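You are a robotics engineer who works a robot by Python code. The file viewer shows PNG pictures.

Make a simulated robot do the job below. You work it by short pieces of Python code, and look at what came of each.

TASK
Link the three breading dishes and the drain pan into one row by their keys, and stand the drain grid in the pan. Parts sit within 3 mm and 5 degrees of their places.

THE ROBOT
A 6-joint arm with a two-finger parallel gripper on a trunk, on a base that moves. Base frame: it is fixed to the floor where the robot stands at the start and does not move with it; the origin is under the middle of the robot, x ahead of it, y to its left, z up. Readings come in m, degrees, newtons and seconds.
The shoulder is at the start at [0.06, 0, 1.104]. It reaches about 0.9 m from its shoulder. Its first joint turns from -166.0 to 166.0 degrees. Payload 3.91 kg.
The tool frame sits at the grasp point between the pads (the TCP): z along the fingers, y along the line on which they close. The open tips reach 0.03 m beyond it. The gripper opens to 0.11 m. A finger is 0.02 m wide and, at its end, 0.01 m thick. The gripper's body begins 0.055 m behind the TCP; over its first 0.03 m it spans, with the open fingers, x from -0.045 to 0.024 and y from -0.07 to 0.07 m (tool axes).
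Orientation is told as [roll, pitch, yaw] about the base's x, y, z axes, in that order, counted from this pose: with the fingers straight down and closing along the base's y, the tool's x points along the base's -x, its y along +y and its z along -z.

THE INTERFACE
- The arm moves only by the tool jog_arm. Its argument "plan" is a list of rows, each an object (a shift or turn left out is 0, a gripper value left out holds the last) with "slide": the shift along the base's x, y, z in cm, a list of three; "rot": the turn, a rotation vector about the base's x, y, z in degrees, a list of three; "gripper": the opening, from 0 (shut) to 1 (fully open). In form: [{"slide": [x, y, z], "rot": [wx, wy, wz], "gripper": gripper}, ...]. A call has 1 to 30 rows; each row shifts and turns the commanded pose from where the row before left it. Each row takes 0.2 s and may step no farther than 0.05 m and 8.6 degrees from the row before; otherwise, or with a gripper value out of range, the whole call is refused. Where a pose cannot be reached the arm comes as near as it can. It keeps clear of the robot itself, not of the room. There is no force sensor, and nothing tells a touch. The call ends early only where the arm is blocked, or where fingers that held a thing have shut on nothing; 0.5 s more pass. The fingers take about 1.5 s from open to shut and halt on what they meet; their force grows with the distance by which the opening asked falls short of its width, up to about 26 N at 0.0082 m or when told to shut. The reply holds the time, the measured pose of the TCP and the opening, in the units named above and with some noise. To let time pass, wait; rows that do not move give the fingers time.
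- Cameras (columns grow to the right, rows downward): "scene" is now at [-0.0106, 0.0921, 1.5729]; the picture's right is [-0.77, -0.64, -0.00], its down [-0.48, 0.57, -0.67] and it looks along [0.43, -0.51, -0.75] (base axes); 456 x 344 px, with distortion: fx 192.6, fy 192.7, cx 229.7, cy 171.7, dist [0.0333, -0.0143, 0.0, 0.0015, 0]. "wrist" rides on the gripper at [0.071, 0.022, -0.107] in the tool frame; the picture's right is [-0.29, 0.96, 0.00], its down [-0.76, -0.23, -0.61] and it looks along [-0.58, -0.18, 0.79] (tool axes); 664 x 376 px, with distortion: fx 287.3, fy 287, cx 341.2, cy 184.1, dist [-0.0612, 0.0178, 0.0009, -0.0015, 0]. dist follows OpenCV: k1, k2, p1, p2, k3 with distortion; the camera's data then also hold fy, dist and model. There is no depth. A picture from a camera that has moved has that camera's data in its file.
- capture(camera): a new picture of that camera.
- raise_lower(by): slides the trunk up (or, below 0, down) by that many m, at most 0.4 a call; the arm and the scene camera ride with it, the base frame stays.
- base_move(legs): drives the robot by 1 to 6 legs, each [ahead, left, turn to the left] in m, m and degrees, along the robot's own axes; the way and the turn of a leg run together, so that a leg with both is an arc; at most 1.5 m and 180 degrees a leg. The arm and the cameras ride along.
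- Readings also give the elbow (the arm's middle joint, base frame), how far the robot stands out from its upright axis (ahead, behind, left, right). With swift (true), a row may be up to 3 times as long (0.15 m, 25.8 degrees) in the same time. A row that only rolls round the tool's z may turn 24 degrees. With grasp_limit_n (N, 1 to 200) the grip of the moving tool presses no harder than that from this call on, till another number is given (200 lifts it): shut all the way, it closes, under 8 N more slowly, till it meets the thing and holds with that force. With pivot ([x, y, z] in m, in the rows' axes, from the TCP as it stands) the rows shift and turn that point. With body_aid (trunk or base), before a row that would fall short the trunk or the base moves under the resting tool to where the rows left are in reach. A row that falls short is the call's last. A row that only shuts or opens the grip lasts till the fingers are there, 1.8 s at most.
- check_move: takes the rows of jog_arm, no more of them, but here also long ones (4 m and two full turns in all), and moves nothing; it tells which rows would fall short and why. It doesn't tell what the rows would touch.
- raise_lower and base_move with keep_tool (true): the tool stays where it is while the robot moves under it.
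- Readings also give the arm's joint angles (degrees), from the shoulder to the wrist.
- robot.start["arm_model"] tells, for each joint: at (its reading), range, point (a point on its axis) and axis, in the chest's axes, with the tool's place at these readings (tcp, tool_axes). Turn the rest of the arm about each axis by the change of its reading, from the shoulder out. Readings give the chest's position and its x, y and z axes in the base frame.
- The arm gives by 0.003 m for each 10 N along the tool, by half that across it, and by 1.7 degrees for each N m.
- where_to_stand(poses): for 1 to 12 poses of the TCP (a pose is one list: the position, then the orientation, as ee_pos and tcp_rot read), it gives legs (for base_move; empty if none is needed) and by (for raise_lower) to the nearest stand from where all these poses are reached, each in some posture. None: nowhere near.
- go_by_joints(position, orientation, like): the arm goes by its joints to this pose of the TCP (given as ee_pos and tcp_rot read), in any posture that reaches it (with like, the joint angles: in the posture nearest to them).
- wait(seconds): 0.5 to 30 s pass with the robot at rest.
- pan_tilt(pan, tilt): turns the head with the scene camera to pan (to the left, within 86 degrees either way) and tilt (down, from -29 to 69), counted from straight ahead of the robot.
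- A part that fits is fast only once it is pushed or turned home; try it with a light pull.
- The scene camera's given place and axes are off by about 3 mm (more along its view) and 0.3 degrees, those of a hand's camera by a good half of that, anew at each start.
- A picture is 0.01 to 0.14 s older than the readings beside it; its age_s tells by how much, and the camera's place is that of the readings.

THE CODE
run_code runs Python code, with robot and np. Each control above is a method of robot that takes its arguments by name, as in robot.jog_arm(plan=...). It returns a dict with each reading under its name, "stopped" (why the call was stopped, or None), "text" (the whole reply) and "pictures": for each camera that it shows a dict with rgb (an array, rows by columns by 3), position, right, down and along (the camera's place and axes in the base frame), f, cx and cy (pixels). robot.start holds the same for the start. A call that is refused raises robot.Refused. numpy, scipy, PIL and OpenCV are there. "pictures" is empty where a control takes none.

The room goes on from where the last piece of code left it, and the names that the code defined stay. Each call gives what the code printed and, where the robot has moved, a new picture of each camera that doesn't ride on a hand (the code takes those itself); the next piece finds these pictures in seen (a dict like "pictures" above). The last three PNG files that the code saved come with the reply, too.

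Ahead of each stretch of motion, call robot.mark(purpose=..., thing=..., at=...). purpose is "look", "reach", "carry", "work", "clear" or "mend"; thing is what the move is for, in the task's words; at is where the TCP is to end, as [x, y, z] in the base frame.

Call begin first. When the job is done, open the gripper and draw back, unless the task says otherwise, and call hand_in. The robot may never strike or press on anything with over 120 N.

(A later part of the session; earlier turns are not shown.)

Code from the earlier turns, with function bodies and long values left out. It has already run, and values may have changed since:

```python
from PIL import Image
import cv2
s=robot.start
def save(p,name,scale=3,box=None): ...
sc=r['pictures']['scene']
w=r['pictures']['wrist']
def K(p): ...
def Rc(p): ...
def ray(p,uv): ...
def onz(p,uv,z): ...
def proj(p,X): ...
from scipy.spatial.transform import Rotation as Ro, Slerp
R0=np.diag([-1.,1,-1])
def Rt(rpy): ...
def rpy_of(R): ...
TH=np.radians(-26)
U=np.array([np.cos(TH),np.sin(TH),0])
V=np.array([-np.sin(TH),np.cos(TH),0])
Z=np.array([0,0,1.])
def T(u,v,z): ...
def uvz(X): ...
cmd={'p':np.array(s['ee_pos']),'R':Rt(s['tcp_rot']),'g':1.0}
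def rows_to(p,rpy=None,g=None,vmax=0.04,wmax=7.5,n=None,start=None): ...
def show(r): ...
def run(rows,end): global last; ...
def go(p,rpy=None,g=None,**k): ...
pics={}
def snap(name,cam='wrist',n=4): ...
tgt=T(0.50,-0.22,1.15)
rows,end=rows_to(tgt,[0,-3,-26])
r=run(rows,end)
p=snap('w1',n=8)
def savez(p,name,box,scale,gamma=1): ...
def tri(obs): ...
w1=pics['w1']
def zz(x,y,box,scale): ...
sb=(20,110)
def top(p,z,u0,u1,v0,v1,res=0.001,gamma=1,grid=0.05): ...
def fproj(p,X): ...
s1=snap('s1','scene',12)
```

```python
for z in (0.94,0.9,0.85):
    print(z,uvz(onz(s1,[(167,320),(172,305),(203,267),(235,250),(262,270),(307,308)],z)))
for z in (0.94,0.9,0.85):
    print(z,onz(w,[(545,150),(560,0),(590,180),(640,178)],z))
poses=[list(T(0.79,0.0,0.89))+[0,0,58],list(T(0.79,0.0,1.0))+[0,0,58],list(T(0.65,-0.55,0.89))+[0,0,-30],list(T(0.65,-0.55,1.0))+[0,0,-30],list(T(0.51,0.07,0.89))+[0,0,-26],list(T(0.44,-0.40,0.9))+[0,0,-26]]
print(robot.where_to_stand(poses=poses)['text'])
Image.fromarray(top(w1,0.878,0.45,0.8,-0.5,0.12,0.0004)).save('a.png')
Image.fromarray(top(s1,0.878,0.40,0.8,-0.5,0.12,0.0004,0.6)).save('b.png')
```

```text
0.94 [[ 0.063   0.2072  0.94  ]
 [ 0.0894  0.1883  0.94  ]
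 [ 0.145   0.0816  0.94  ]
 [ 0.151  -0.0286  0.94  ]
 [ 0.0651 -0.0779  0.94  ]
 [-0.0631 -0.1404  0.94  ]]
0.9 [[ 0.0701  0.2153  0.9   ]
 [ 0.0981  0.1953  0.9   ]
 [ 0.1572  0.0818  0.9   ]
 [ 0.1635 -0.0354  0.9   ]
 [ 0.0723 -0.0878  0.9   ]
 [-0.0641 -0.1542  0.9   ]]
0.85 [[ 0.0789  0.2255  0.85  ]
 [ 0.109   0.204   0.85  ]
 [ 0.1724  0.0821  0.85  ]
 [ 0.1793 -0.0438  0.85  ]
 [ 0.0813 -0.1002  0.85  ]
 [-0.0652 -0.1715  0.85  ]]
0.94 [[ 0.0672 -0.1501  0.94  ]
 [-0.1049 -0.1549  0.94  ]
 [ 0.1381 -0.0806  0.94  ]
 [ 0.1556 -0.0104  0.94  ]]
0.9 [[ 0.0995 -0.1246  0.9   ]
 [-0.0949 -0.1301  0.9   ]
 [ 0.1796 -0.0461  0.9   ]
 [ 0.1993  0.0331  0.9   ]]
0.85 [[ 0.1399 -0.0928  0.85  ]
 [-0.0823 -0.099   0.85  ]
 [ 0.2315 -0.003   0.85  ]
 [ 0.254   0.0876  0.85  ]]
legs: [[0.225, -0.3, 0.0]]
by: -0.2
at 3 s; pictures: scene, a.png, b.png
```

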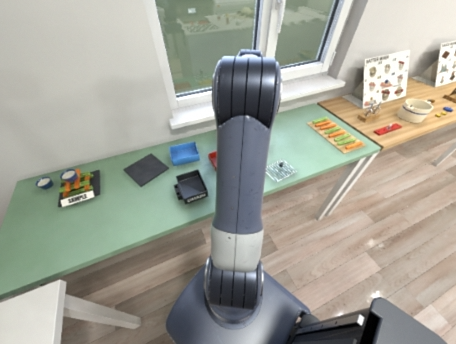

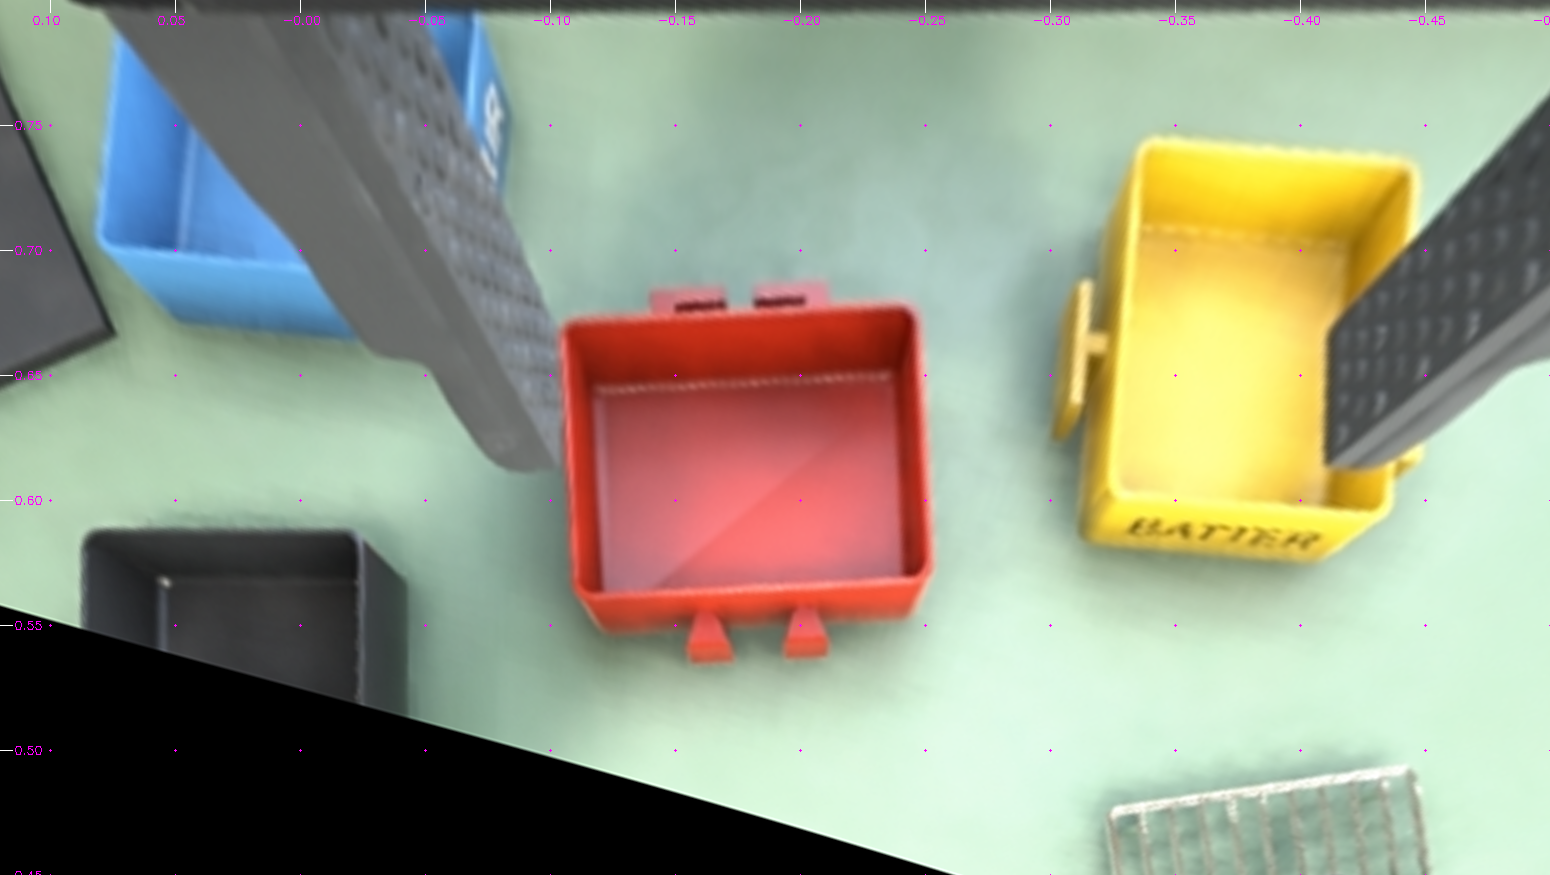

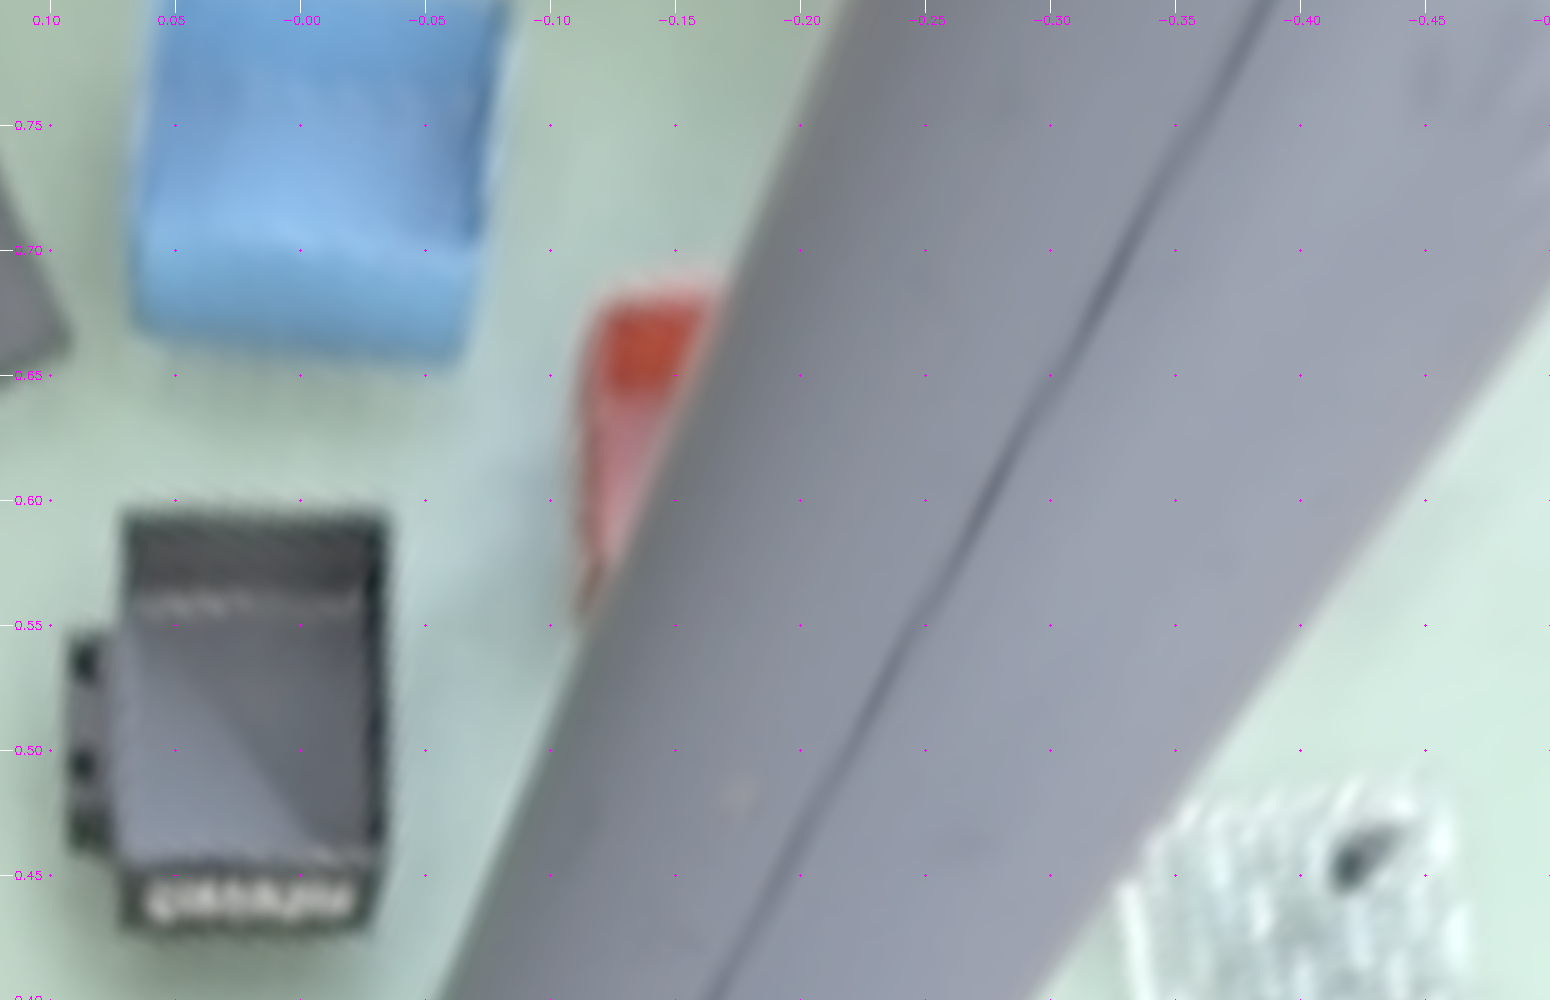

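```python
CAMT=np.array([0.071,0.022,-0.107])
# camera pose in the tool frame from the start readings
Rs=Rt(s['tcp_rot']); RCT=Rs.T@Rc(w); PCT=Rs.T@(w['position']-np.array(s['ee_pos']))
Rl=Rt(last['tcp_rot']); print(RCT,PCT); print(Rl.T@Rc(w1),Rl.T@(w1['position']-np.array(last['ee_pos'])))
def intool(p):
    q=dict(p); q['position']=PCT; q['right'],q['down'],q['along']=RCT.T; return q
q=intool(w1)
ys=np.arange(0.04,0.10,0.0001); zs=np.arange(-0.05,0.04,0.0001)
zg,yg=np.meshgrid(zs,ys,indexing='ij')
uv=fproj(q,np.stack([np.full_like(zg,0.01),yg,zg],-1)).reshape(*zg.shape,2).astype(np.float32)
im=cv2.remap(q['rgb'],uv[...,0],uv[...,1],cv2.INTER_CUBIC)
for k in range(0,900,100): im[k,::4]=(255,0,0)
for k in range(0,600,50): im[::4,k]=(255,0,0)
Image.fromarray(im).save('a.png')
Image.fromarray(top(s1,0.855,0.2,0.95,-0.3,0.8,0.001)).save('b.png')
print(robot.capture(camera='wrist').keys())
```

```text
[[-0.2895 -0.76   -0.5819]
 [ 0.9572 -0.2292 -0.1769]
 [ 0.0012 -0.6081  0.7939]] [ 0.0712  0.0228 -0.1059]
[[-0.2905 -0.7602 -0.5811]
 [ 0.9569 -0.2317 -0.1752]
 [-0.0014 -0.607   0.7947]] [ 0.0727  0.0206 -0.1063]
dict_keys(['stopped', 'text', 'taken', 'pictures'])
at 3 s; pictures: a.png, b.png
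```

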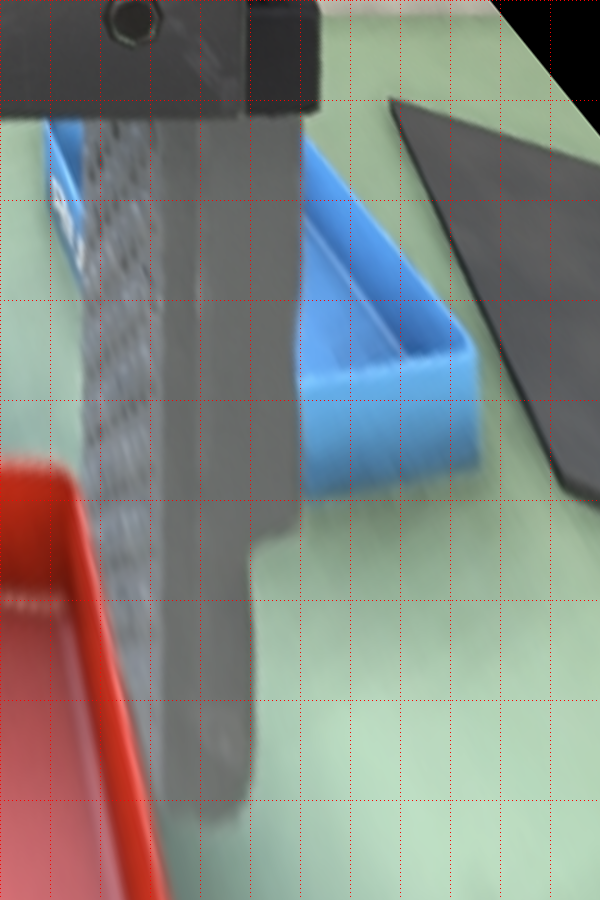

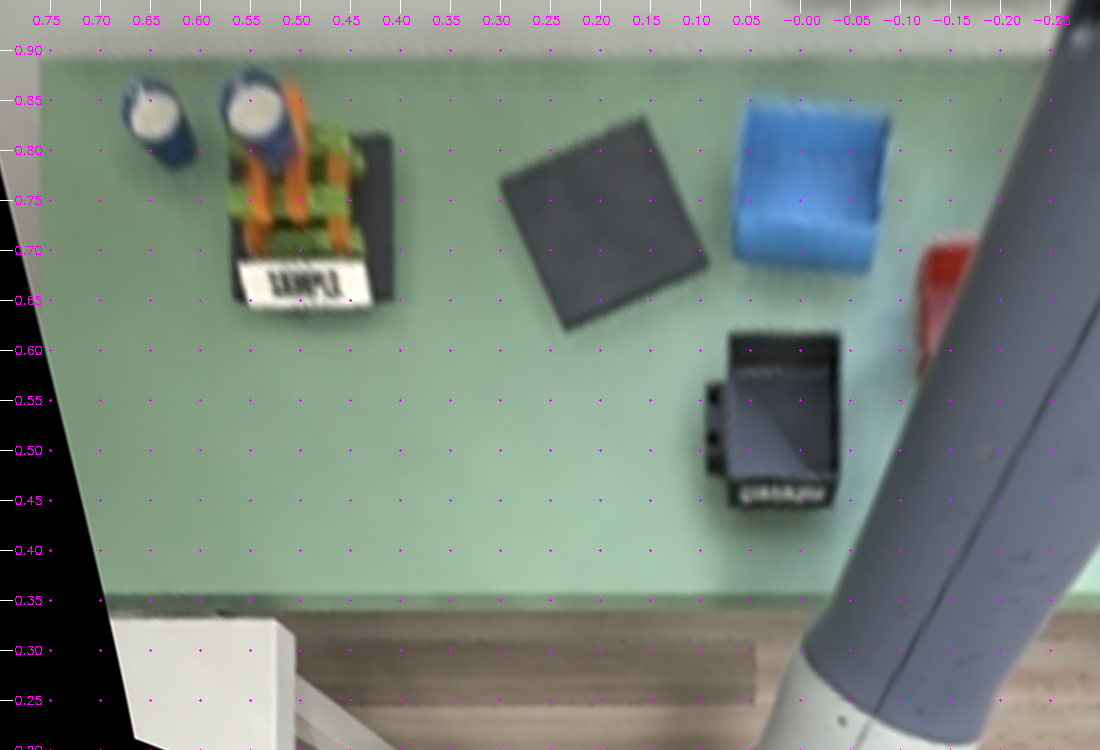

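```python
d=T(0.11,-0.05,0)
robot.mark(purpose='reach',thing='breading dishes',at=(cmd['p']+d).tolist())
r=robot.base_move(legs=[[float(d[0]),float(d[1]),0]]); last=r; print(r['text'])
w2=snap('w2',n=6); s2=snap('s2','scene',6)
PCT=CAMT.copy(); RCT=R0.T@Rc(w); uu,_,vv=np.linalg.svd(RCT); RCT=uu@vv
def tcp_of(p):
    R=Rc(p)@RCT.T; uu,_,vv=np.linalg.svd(R); R=uu@vv
    return p['position']-R@PCT,R
for q in (w,w1,w2):
    a,b=tcp_of(q); print(a,uvz(a),rpy_of(b))
save(w2,'a.png',2.4)
Image.fromarray(top(w2,0.878,0.5,0.9,-0.5,0.15,0.0004)).save('b.png')
```

```text
t: 5.0
ee_pos: [0.432, -0.5105, 1.1501]
tcp_rot: [0.0, -2.9, -25.8]
width: 0.11
joint angles: [55.3, 32.5, 0.0, 64.8, 1.3, 80.1, -29.5]
elbow: [0.2364, -0.2343, 1.4291]
trunk travel left (down, up): [-0.544, 0.046]
robot x, y, heading: [0.0801, -0.0942, 0.2]
stands out: [0.402, 0.296, 0.296, 0.484]
chest position: [0.0782, -0.0952, 1.1041]
chest axes: [[1.0, 0.0001, -0.0004], [-0.0001, 1.0, 0.0006], [0.0004, -0.0006, 1.0]]
head pan, tilt: [-50.0, 48.3]
[-0.1114 -0.3689  1.1421] [ 0.0616 -0.3804  1.1421] [ 0.  0. -0.]
[ 0.3536 -0.4166  1.1488] [ 0.5004 -0.2194  1.1488] [ -0.0404  -2.6617 -25.6559]
[ 0.431  -0.5101  1.1489] [ 0.611  -0.2696  1.1489] [ -0.1102  -2.8466 -25.8587]
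at 5 s; pictures: scene, a.png, b.png
```

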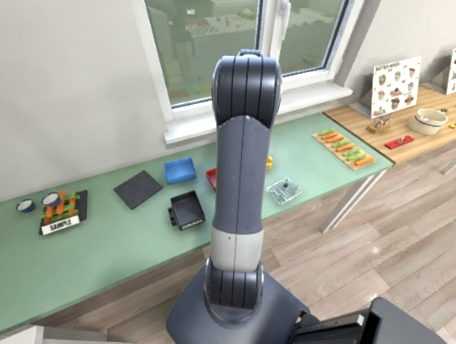

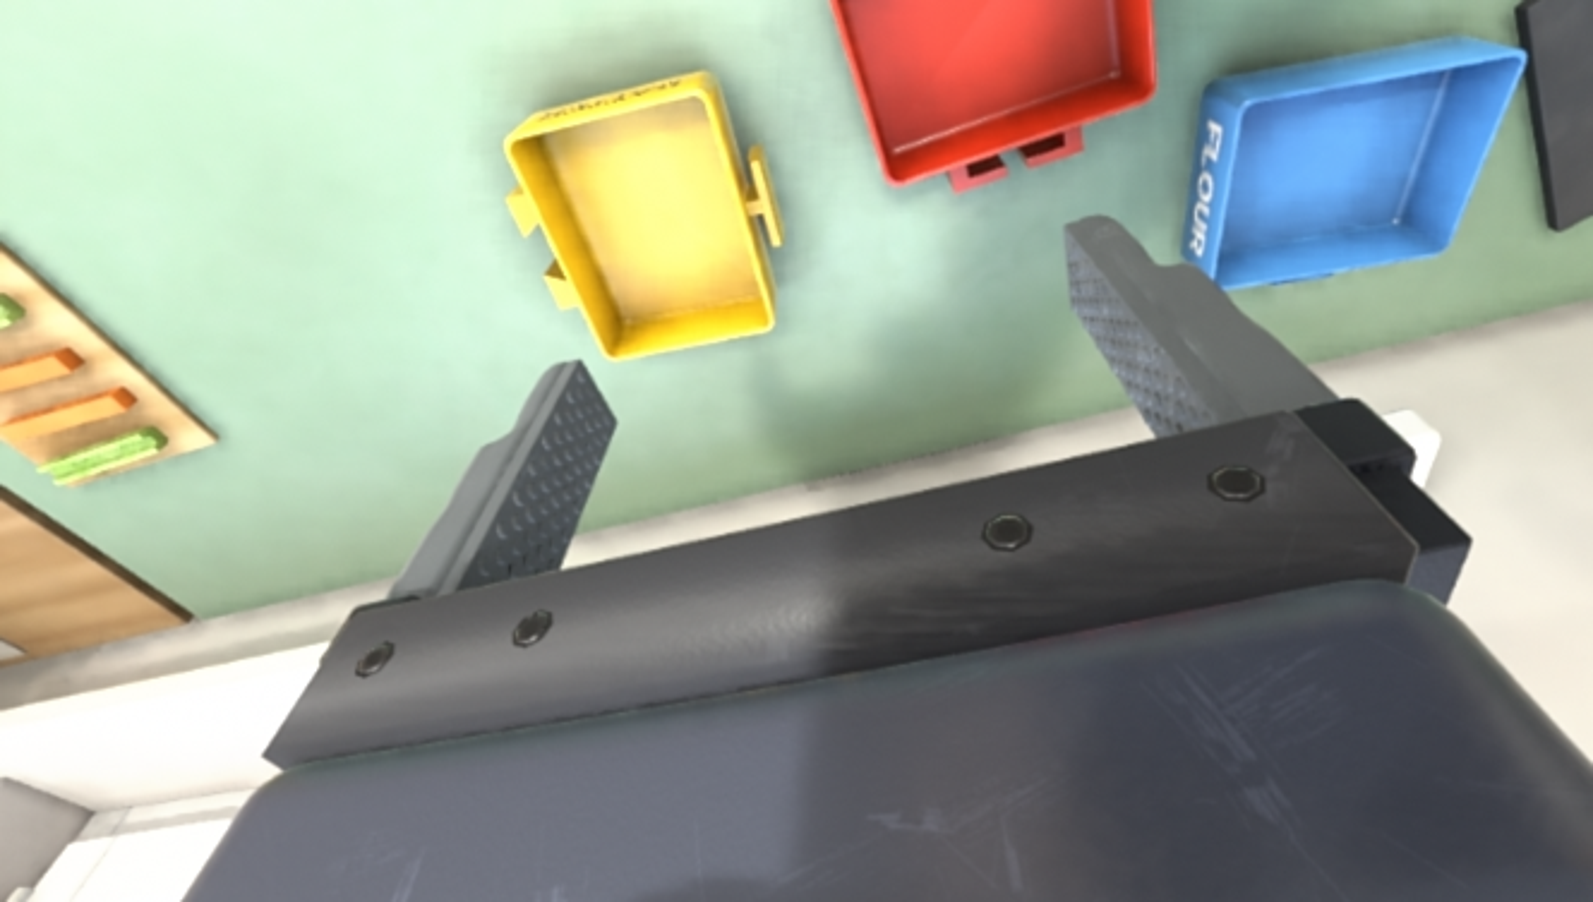

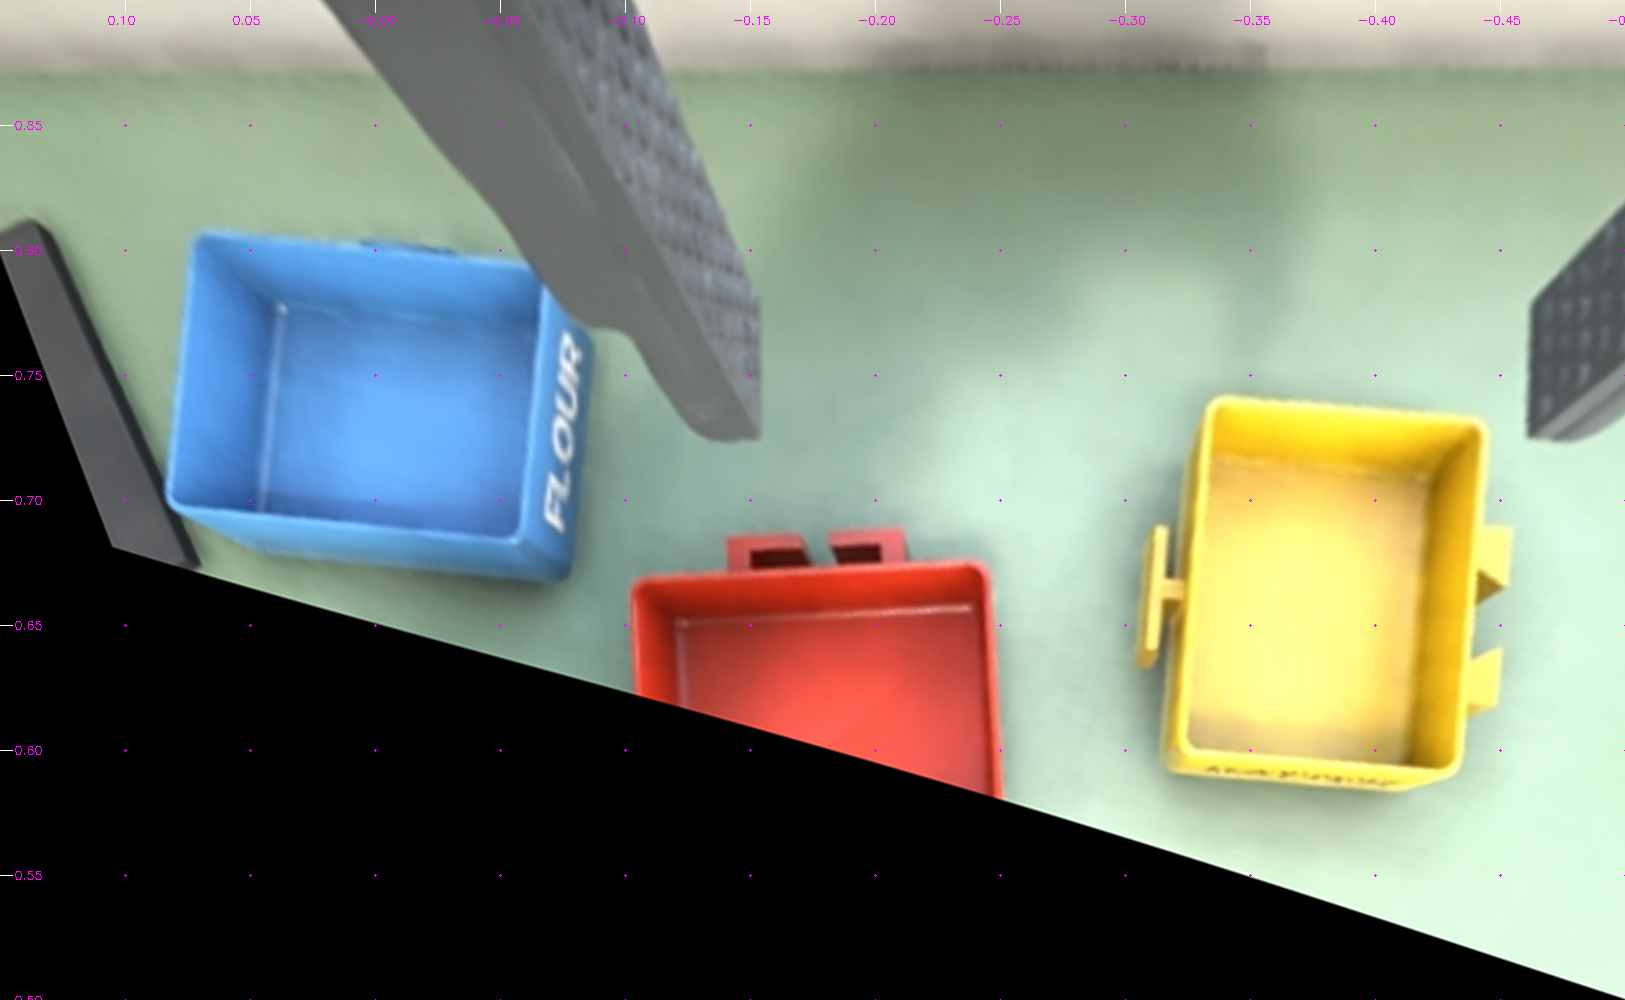

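```python
from scipy.optimize import least_squares
from scipy.ndimage import map_coordinates, gaussian_filter1d
cmd['p']=cmd['p']+d
# lengths in mm, angles in deg; local x toward the male key
G=dict(zt=855.,W=102.,L=136.,H=45.,t=3.,rc=8.,hk=22.,hs=22.,
 dd_s=19.,dd_n=3.,dd_w=9.,dd_l=17.,            # red double dovetail
 ts_w=35.,ts_d=19.,ts_a=26.,ts_n=5.,ts_x0=3.,ts_x1=13., # red T socket
 tk_n=3.5,tk_w=24.,tk_x0=11.,tk_x1=17.,        # yellow T
 ys_w=35.,ys_d=19.,ys_n=12.,ys_b=22.,ys_x0=2., # yellow dovetail socket
 bk_n=10.,bk_w=20.,bk_l=17.,
 ps_w=35.,ps_d=19.,ps_n=4.5,ps_b=11.,ps_x0=2.)
def setpose(D,k,u,v,a,z=0,rx=0,ry=0): D.update({k+'.u':u,k+'.v':v,k+'.a':a,k+'.z':z,k+'.rx':rx,k+'.ry':ry})
setpose(G,'red',608,-180,182.5); setpose(G,'yellow',655,-375,85); setpose(G,'blue',733,-8,-5); setpose(G,'pan',510,22,-90)
def rrect(w,l,r,n=5):
    P=[]
    for i,(sx,sy) in enumerate([(1,1),(-1,1),(-1,-1),(1,-1)]):
        for a in np.linspace(i*np.pi/2,(i+1)*np.pi/2,n): P.append((sx*(w/2-r)+r*np.cos(a),sy*(l/2-r)+r*np.sin(a)))
    return np.array(P)
def mir(P): return (np.array(P)*[1,-1])[::-1]
def keys(g,k):
    w=g['W']/2; out=[]
    if k=='red':
        P=np.array([(w,g['dd_s']-g['dd_n']),(w+g['dd_l'],g['dd_s']-g['dd_w']),(w+g['dd_l'],g['dd_s']+g['dd_w']),(w,g['dd_s']+g['dd_n'])]); out+=[(P,g['hk']),(mir(P),g['hk'])]
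        P=np.array([(-w,g['ts_w']),(-w-g['ts_d'],g['ts_w']),(-w-g['ts_d'],g['ts_n']),(-w-g['ts_x1'],g['ts_n']),(-w-g['ts_x1'],g['ts_a']),(-w-g['ts_x0'],g['ts_a'])]); out+=[(np.r_[P,mir(P)],g['hs'])]
    if k=='yellow':
        P=np.array([(w,-g['tk_n']),(w+g['tk_x0'],-g['tk_n']),(w+g['tk_x0'],-g['tk_w']),(w+g['tk_x1'],-g['tk_w'])]); out+=[(np.r_[P,mir(P)],g['hk'])]
        P=np.array([(-w,g['ys_w']),(-w-g['ys_d'],g['ys_w']),(-w-g['ys_d'],g['ys_n']),(-w-g['ys_x0'],g['ys_b'])]); out+=[(np.r_[P,mir(P)],g['hs'])]
    if k=='blue':
        P=np.array([(w,-g['bk_n']),(w+g['bk_l'],-g['bk_w'])]); out+=[(np.r_[P,mir(P)],g['hk'])]
    if k=='pan':
        s_=g['dd_s']
        P=np.array([(-w,g['ps_w']),(-w-g['ps_d'],g['ps_w']),(-w-g['ps_d'],s_+g['ps_n']),(-w-g['ps_x0'],s_+g['ps_b']),(-w-g['ps_x0'],s_-g['ps_b']),(-w-g['ps_d'],s_-g['ps_n'])]); out+=[(np.r_[P,mir(P)],g['hs'])]
    return out
def segs(g,k):
    S=[];tags=[]
    def add(P,z,tag,closed):
        Q=np.c_[P,np.full(len(P),z)]
        for i in range(len(Q)-(0 if closed else 1)): S.append((Q[i],Q[(i+1)%len(Q)])); tags.append(tag)
    o=rrect(g['W'],g['L'],g['rc']); i_=rrect(g['W']-2*g['t'],g['L']-2*g['t'],g['rc']-g['t'])
    add(o,g['H'],'ro',1); add(i_,g['H'],'ri',1); add(o,0,'bo',1)
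    for P,h in keys(g,k):
        add(P,h,'kt',0); add(P,0,'kb',0)
        for q in P[1:-1]: S.append((np.r_[q,0],np.r_[q,h])); tags.append('kv')
    return np.array(S),np.array(tags)
RT=np.array([U,V,Z]).T
def frame(g,n):
    R=RT@Ro.from_euler('z',g[n+'.a'],degrees=True).as_matrix()@Ro.from_euler('xy',[g[n+'.rx'],g[n+'.ry']],degrees=True).as_matrix()
    return T(g[n+'.u'],g[n+'.v'],g['zt']+g[n+'.z'])/1000,R
def kind(n): return n.split('_')[0]
def hmap(g,k):
    Hm=np.zeros((800,800),np.float32); f=lambda P:np.round((np.array(P)*4+400)*16).astype(np.int32)
    for P,h in keys(g,k): cv2.fillPoly(Hm,[f(P)],float(h),shift=4)
    cv2.fillPoly(Hm,[f(rrect(g['W'],g['L'],g['rc']))],float(g['H']),shift=4)
    cv2.fillPoly(Hm,[f(rrect(g['W']-2*g['t'],g['L']-2*g['t'],g['rc']-g['t']))],3.,shift=4)
    return cv2.erode(Hm,np.ones((3,3)))
for k_ in ('cx','cy','cz','crx','cry','crz'): G[k_]=0.
def cam(g,name):
    p=pics[name]
    if name[0]!='w': return p
    q=dict(p); o,R=tcp_of(p)
    q['position']=o+R@(PCT+np.array([g['cx'],g['cy'],g['cz']])/1000)
    Rr=R@Ro.from_rotvec([g['crx'],g['cry'],g['crz']],degrees=True).as_matrix()@RCT
    q['right'],q['down'],q['along']=Rr.T; return q
def visible(g,name,X,objs):
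    p=cam(g,name); ok=np.ones(len(X),bool)
    for n in objs:
        o,R=frame(g,n); Hm=hmap(g,kind(n)); Xl=(X-o)@R*1000; c=(p['position']-o)@R*1000
        D=c-Xl; D/=D[:,2:3]
        for dz in np.arange(1,130,0.7):
            Q=Xl+D*dz; i=np.clip(np.round(Q[:,:2]*4+400).astype(int),0,799)
            ok&=~((Hm[i[:,1],i[:,0]]>Q[:,2])&(Q[:,2]>0))
    uv=fproj(p,X); h,w_=p['rgb'].shape[:2]
    ok&=(uv[:,0]>4)&(uv[:,0]<w_-5)&(uv[:,1]>4)&(uv[:,1]<h-5)
    if name[0]=='w':
        o,R=tcp_of(pics[name]); Xt=(X-o)@R; D=Xt-PCT; D/=D[:,2:3]; ok&=D[:,0]>-0.86
        hw=pics[name].get('width',0.11)/2
        for z in np.arange(-0.05,0.0335,0.001):
            Q=PCT+D*(z-PCT[2]); th=0.017 if z<0.006 else 0.012
            ok&=~((abs(Q[:,0])<0.012)&(abs(Q[:,1])>hw-0.002)&(abs(Q[:,1])<hw+th)&(Xt[:,2]>z))
    return ok,uv
def world(g,n,si,fr):
    S,_=segs(g,kind(n)); o,R=frame(g,n)
    return (S[si,0]+(S[si,1]-S[si,0])*fr[:,None])/1000@R.T+o
def samples(g,n,step=2.,use=None,mar=1.2):
    S,tags=segs(g,kind(n)); si=[];fr=[]
    for i,(a,b) in enumerate(S):
        if use and tags[i] not in use: continue
        l=np.linalg.norm(b-a); m=max(1,int((l-2*mar)/step))
        si+=[i]*m; fr+=list(0.5+(np.arange(m)-(m-1)/2)*step/l)
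    return np.array(si),np.array(fr),tags[si]
def match(g,name,n,objs,rng,use=None,thr=6):
    p=cam(g,name); si,fr,tg=samples(g,n,use=use); X=world(g,n,si,fr); ok,uv=visible(g,name,X,objs)
    si,fr,uv,tg=si[ok],fr[ok],uv[ok],tg[ok]
    if len(si)==0: return None
    tn=fproj(p,world(g,n,si,fr+0.01))-uv; tn/=np.linalg.norm(tn,axis=1,keepdims=True); nr=np.c_[-tn[:,1],tn[:,0]]
    ss=np.arange(-rng-2,rng+2.01,0.1); prof=0
    if 'spl' not in pics[name]:
        from scipy.ndimage import spline_filter
        pics[name]['spl']=[spline_filter(p['rgb'][...,c].astype(float)) for c in range(3)]
    for o in (-0.7,0,0.7):
        Q=uv[:,None]+nr[:,None]*ss[None,:,None]+o*tn[:,None]
        prof=prof+np.stack([map_coordinates(pics[name]['spl'][c],[Q[...,1],Q[...,0]],order=3,prefilter=False,mode='nearest') for c in range(3)],-1)/3
    gr=gaussian_filter1d(prof,3,axis=1,order=1)*10
    gm=np.sqrt((gr@[.3,.59,.11])**2+0.1*(gr**2).sum(-1))
    pk=(gm>=np.roll(gm,1,1))&(gm>np.roll(gm,-1,1))&(abs(ss)<=rng)
    sc_=gm*pk*np.exp(-(ss/(0.8*rng))**2); j=sc_.argmax(1); a=np.arange(len(j)); good=(sc_[a,j]>0)&(gm[a,j]>thr)
    return dict(name=name,n=n,si=si[good],fr=fr[good],tg=tg[good],q=(uv+nr*ss[j][:,None])[good],nr=nr[good],w=np.clip(gm[a,j]/25,0.3,1)[good])
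def fit(g,views,free,rngs=(4,2.5,1.5,1.5),use=None,prior=None,verbose=True,extra=None):
    g=dict(g); g0=dict(g); prior=prior or {}
    for rng in rngs:
        M=[match(g,name,n,objs,rng,use) for name,objs in views.items() for n in objs]; M=[m for m in M if m and len(m['si'])]
        def res(x):
            h=dict(g); h.update(zip(free,x)); cs={v:cam(h,v) for v in views}
            r=[((fproj(cs[m['name']],world(h,m['n'],m['si'],m['fr']))-m['q'])*m['nr']).sum(1)*m['w'] for m in M]
            r.append(np.array([(h[k]-g0[k])/prior.get(k,30.)*0.3 for k in free]))
            if extra: r.append(extra(h))
            return np.concatenate(r)
        o=least_squares(res,[g[k] for k in free],loss='soft_l1',f_scale=0.3,max_nfev=15,x_scale=1.0); g.update(zip(free,o.x))
    if verbose:
        sd=np.sqrt(np.diag(np.linalg.pinv(o.jac.T@o.jac)))*0.3
        print('n',len(o.fun),'med',np.median(abs(o.fun)).round(3),' '.join('%s=%.2f(%.2f)'%(k,g[k],e) for k,e in zip(free,sd)))
    return g
def overlay(g,name,objs,fn,box=None,scale=4,gamma=1,draw=True):
    p=pics[name]; h,w_=p['rgb'].shape[:2]; box=box or (0,0,w_,h)
    a=(255*(p['rgb']/255.)**gamma).astype(np.uint8)
    im=np.array(Image.fromarray(a).crop(box).resize((int((box[2]-box[0])*scale),int((box[3]-box[1])*scale)),Image.BICUBIC))
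    for n in objs if draw else []:
        si,fr,tg=samples(g,n,step=1.0,mar=0); ok,uv=visible(g,name,world(g,n,si,fr),objs)
        col={'red':(0,255,255),'yellow':(0,0,255),'blue':(255,255,0),'pan':(255,0,255)}[kind(n)]
        for x,y in (uv[ok]-box[:2]+.5)*scale-.5: cv2.circle(im,(int(round(x)),int(round(y))),1,col,-1)
    Image.fromarray(im).save(fn)
P3=lambda n:[n+'.u',n+'.v',n+'.a']
P6=lambda n:P3(n)+[n+'.z',n+'.rx',n+'.ry']
ALL=['red','yellow','blue','pan']
G=fit(G,{'w1':ALL,'w2':ALL[:3]},sum([P3(n) for n in ALL],[])+['zt','W','L','H'],use=('ro','bo'))
overlay(G,'w1',ALL,'a.png',(200,0,620,220),4)
overlay(G,'w2',ALL,'b.png',(200,0,650,170),4)
```

```text
n 1440 med 0.253 red.u=612.60(0.10) red.v=-178.04(0.06) red.a=183.32(0.08) yellow.u=661.84(0.12) yellow.v=-376.52(0.10) yellow.a=85.07(0.06) blue.u=738.31(0.13) blue.v=-1.34(0.15) blue.a=-5.72(0.06) pan.u=514.22(0.09) pan.v=23.79(0.16) pan.a=-90.13(0.12) zt=844.72(0.27) W=106.14(0.08) L=136.64(0.10) H=47.38(0.16)
at 5 s; pictures: a.png, b.png
```

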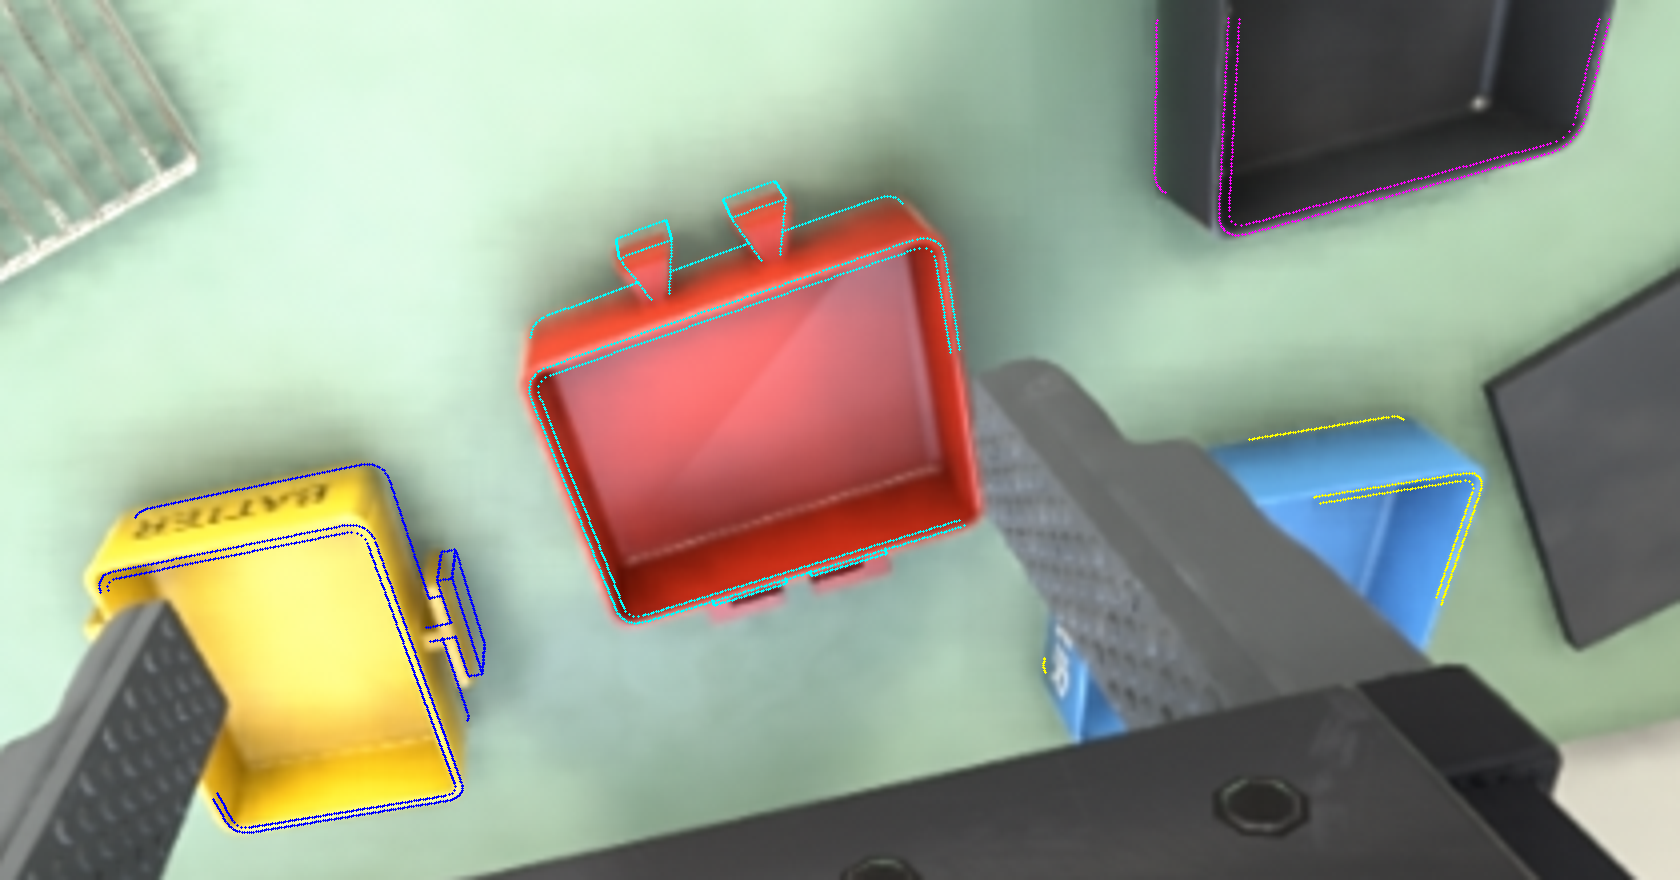

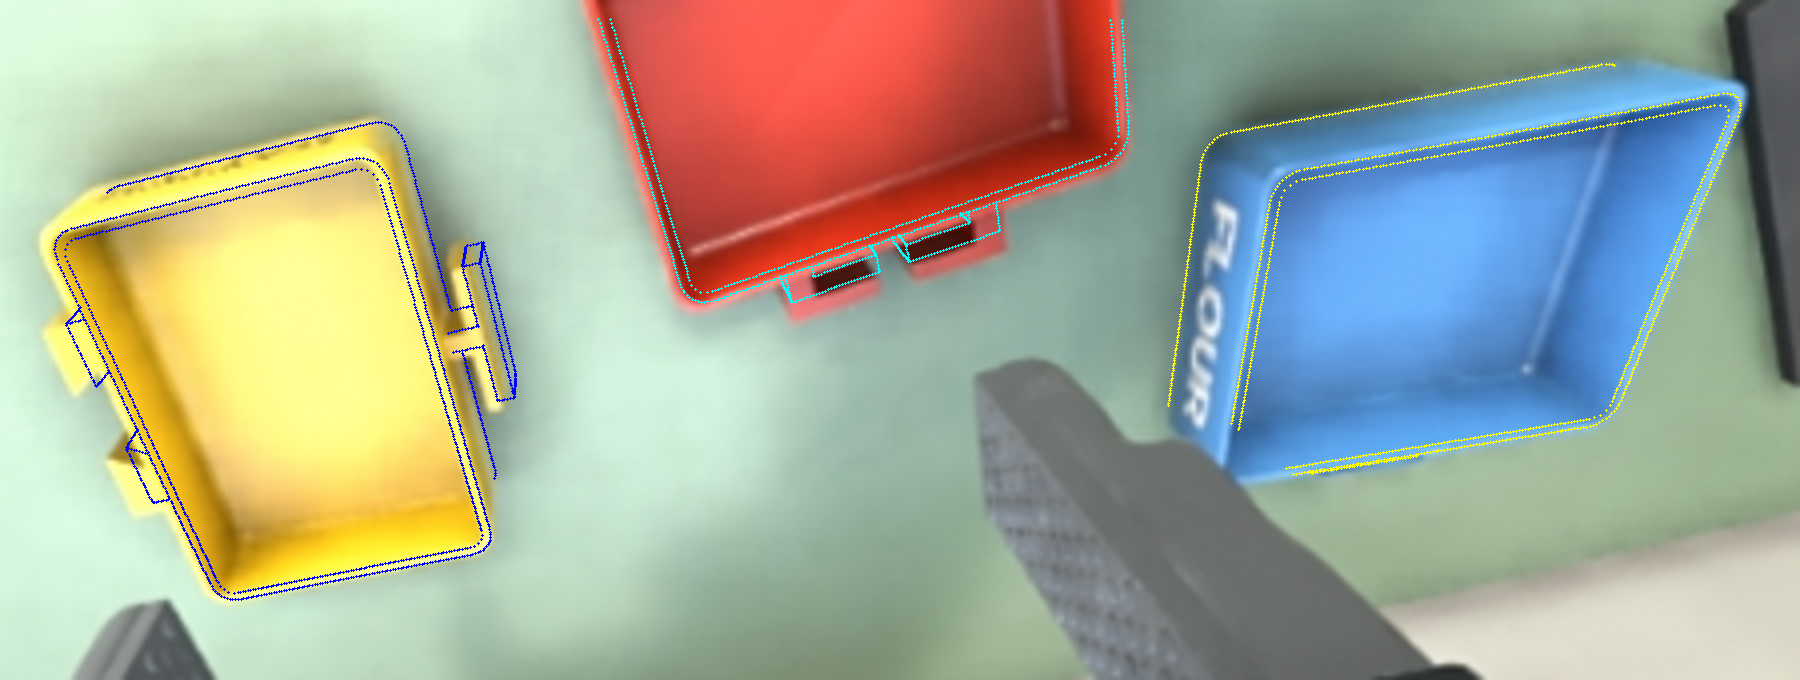

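```python
from scipy.ndimage import spline_filter
CH={'red':np.array([-.7,.7,0]),'yellow':np.array([-.55,-.1,.8]),'blue':np.array([.5,.35,-.75]),'pan':np.array([.1,.8,.1])}
def match(g,name,n,objs,rng,use=None,thr=3):
    p=cam(g,name); si,fr,tg=samples(g,n,use=use); X=world(g,n,si,fr); ok,uv=visible(g,name,X,objs)
    S,_=segs(g,kind(n)); o,R=frame(g,n); dd=S[si,1]-S[si,0]
    on=np.c_[dd[:,1],-dd[:,0],0*dd[:,0]]; on[tg=='ri']*=-1; on=on/(np.linalg.norm(on,axis=1,keepdims=True)+1e-9)@R.T
    vd=p['position']-X; fc=(on*vd).sum(1)/np.linalg.norm(vd,axis=1)
    crease=(fc>0)&np.isin(tg,['ro','ri','kt'])
    ok&=~((tg=='ri')&(fc<0.05))&~(crease&(fc<0.06))&(tg!='kv')
    # an outline counts only where the table is behind it
    Y=X+on*0.002; D=Y-p['position']; Y=Y+D*((g['zt']/1000-Y[:,2])/D[:,2])[:,None]
    ok&=crease|visible(g,name,Y,objs)[0]
    si,fr,uv,tg,on,X,crease=si[ok],fr[ok],uv[ok],tg[ok],on[ok],X[ok],crease[ok]
    if len(si)==0: return None
    tn=fproj(p,world(g,n,si,fr+0.01))-uv; tn/=np.linalg.norm(tn,axis=1,keepdims=True); nr=np.c_[-tn[:,1],tn[:,0]]
    nr*=np.sign(((fproj(p,X+on*0.001)-uv)*nr).sum(1))[:,None]
    ss=np.arange(-rng-2,rng+2.01,0.1); prof=0
    if 'spl' not in pics[name]: pics[name]['spl']=[spline_filter(p['rgb'][...,c].astype(float)) for c in range(3)]
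    for o in (-0.7,0,0.7):
        Q=uv[:,None]+nr[:,None]*ss[None,:,None]+o*tn[:,None]
        prof=prof+np.stack([map_coordinates(pics[name]['spl'][c],[Q[...,1],Q[...,0]],order=3,prefilter=False,mode='nearest') for c in range(3)],-1)/3
    gr=gaussian_filter1d(prof,4,axis=1,order=1)*10
    gm=np.where(crease[:,None],-gr@[.33,.4,.33],gr@CH[kind(n)])
    pk=(gm>=np.roll(gm,1,1))&(gm>np.roll(gm,-1,1))&(abs(ss)<=rng)
    sc_=gm*pk*np.exp(-(ss/(1.2*rng))**2); j=sc_.argmax(1); a=np.arange(len(j)); good=(sc_[a,j]>0)&(gm[a,j]>thr)
    return dict(name=name,n=n,si=si[good],fr=fr[good],tg=tg[good],q=(uv+nr*ss[j][:,None])[good],nr=nr[good],w=np.clip(gm[a,j]/15,0.3,1)[good])
G.update(W=108,L=140,ts_d=23,ys_d=23,ts_x1=17,hk=25,hs=25)
G=fit(G,{'w1':ALL,'w2':ALL[:3]},sum([P3(n) for n in ALL],[])+['zt','W','L','H','t','rc'],use=('ro','ri','bo'))
G=fit(G,{'w1':ALL[:2],'w2':ALL[:2]},['hk','hs','dd_s','dd_n','dd_w','dd_l','ts_w','ts_d','ts_a','ts_n','ts_x1','tk_n','tk_w','tk_x0','tk_x1','ys_w','ys_d','ys_n','ys_b'],use=('kt','kb'),rngs=(3,2,1.5,1.5))
overlay(G,'w1',ALL,'a.png',(200,0,620,220),4)
overlay(G,'w2',ALL,'b.png',(200,0,650,170),4)
```

```text
n 1932 med 0.192 red.u=614.03(0.07) red.v=-179.03(0.04) red.a=183.02(0.04) yellow.u=660.85(0.08) yellow.v=-378.62(0.07) yellow.a=85.14(0.05) blue.u=738.61(0.09) blue.v=-0.79(0.10) blue.a=-5.76(0.05) pan.u=514.72(0.17) pan.v=24.15(0.16) pan.a=-90.00(0.19) zt=849.33(0.18) W=109.72(0.06) L=140.07(0.08) H=39.68(0.11) t=2.23(0.04) rc=8.59(0.19)
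n 343 med 0.098 hk=25.82(0.35) hs=24.80(0.24) dd_s=19.79(0.17) dd_n=2.54(1.96) dd_w=8.34(0.63) dd_l=14.40(0.11) ts_w=35.91(0.13) ts_d=20.02(0.14) ts_a=26.76(0.21) ts_n=5.83(0.34) ts_x1=14.05(0.14) tk_n=4.59(0.27) tk_w=25.67(0.29) tk_x0=7.53(0.13) tk_x1=13.08(0.07) ys_w=36.06(0.15) ys_d=20.23(0.16) ys_n=11.35(0.39) ys_b=23.49(0.71)
at 5 s; pictures: a.png, b.png
```

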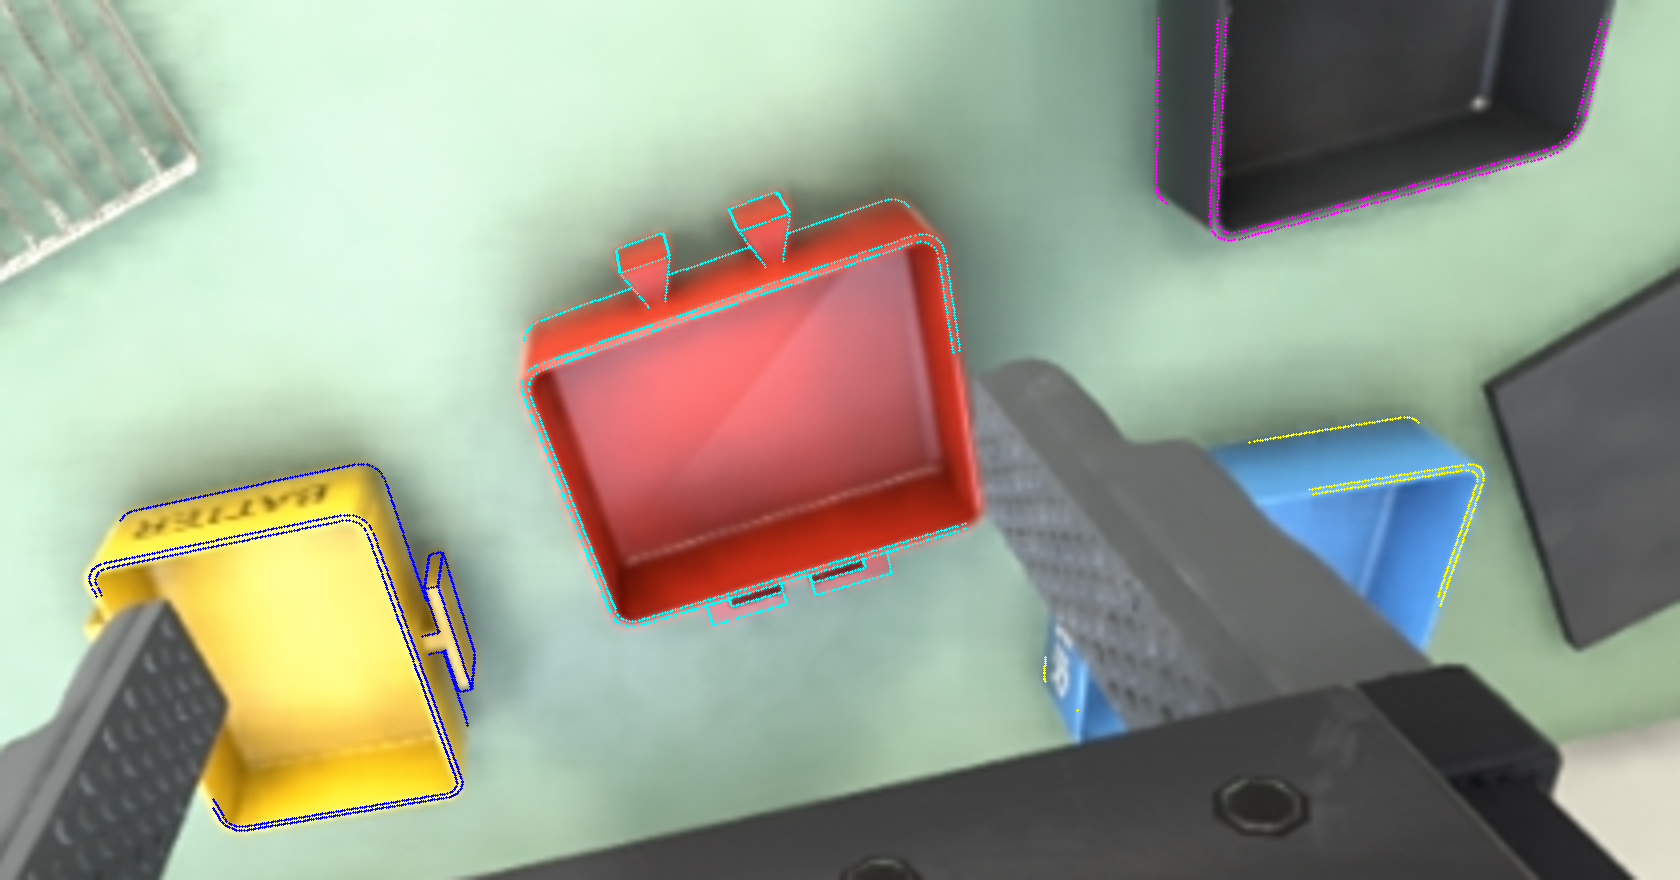

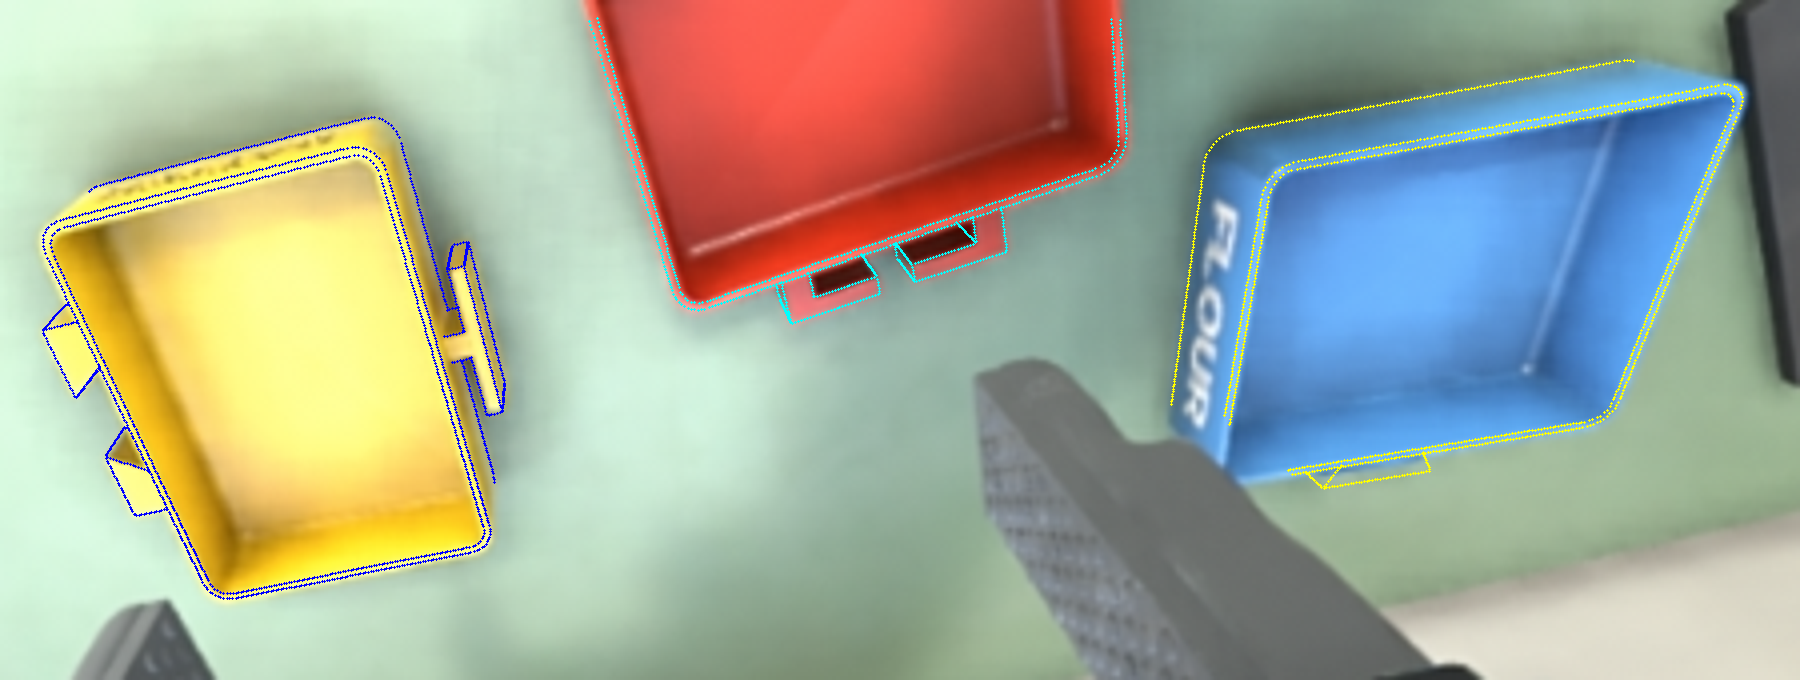

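```python
def loc(g,n,x,y,z):
    o,R=frame(g,n); return o+R@np.array([x,y,z])/1000
def wrap(a): return (a+180)%360-180
def state(name,n=5):
    p=snap(name,n=n); p['width']=last['width']; a,b=tcp_of(p)
    print(name,'tcp uvz',(uvz(a)*1000).round(1),'rpy',rpy_of(b).round(2),'| minus cmd',(uvz(a-cmd['p'])*1000).round(1),Ro.from_matrix(b@cmd['R'].T).as_rotvec(degrees=True).round(2))
    return p
OFF=7
gp=loc(G,'red',OFF,-68.8,40.5); yaw=wrap(G['red.a']-180-26)
print(uvz(gp),yaw)
robot.mark(purpose='reach',thing='red breading dish',at=gp.tolist())
r=go(gp+[0,0,0.07],[0,0,yaw],g=0.32)
state('w3'); snap('s3','scene',6)
overlay(G,'w3',ALL,'a.png',None,2.5)
```

```text
[ 0.6034 -0.1107  0.8898] -22.981658665180845
{'t': 7.2, 'ee_pos': [0.4962, -0.3628, 0.9614], 'tcp_rot': [0.0, -0.1, -23.1], 'width': 0.0356, 'joint angles': [36.9, 39.6, 0.0, 90.3, -0.1, 50.0, -13.7], 'stopped': None}
w3 tcp uvz [ 604.1 -109.1  959.1] rpy [ -0.11  -0.08 -22.94] | minus cmd [ 0.7  1.6 -0.7] [-0.14 -0.03  0.04]
at 7 s; pictures: scene, a.png
```

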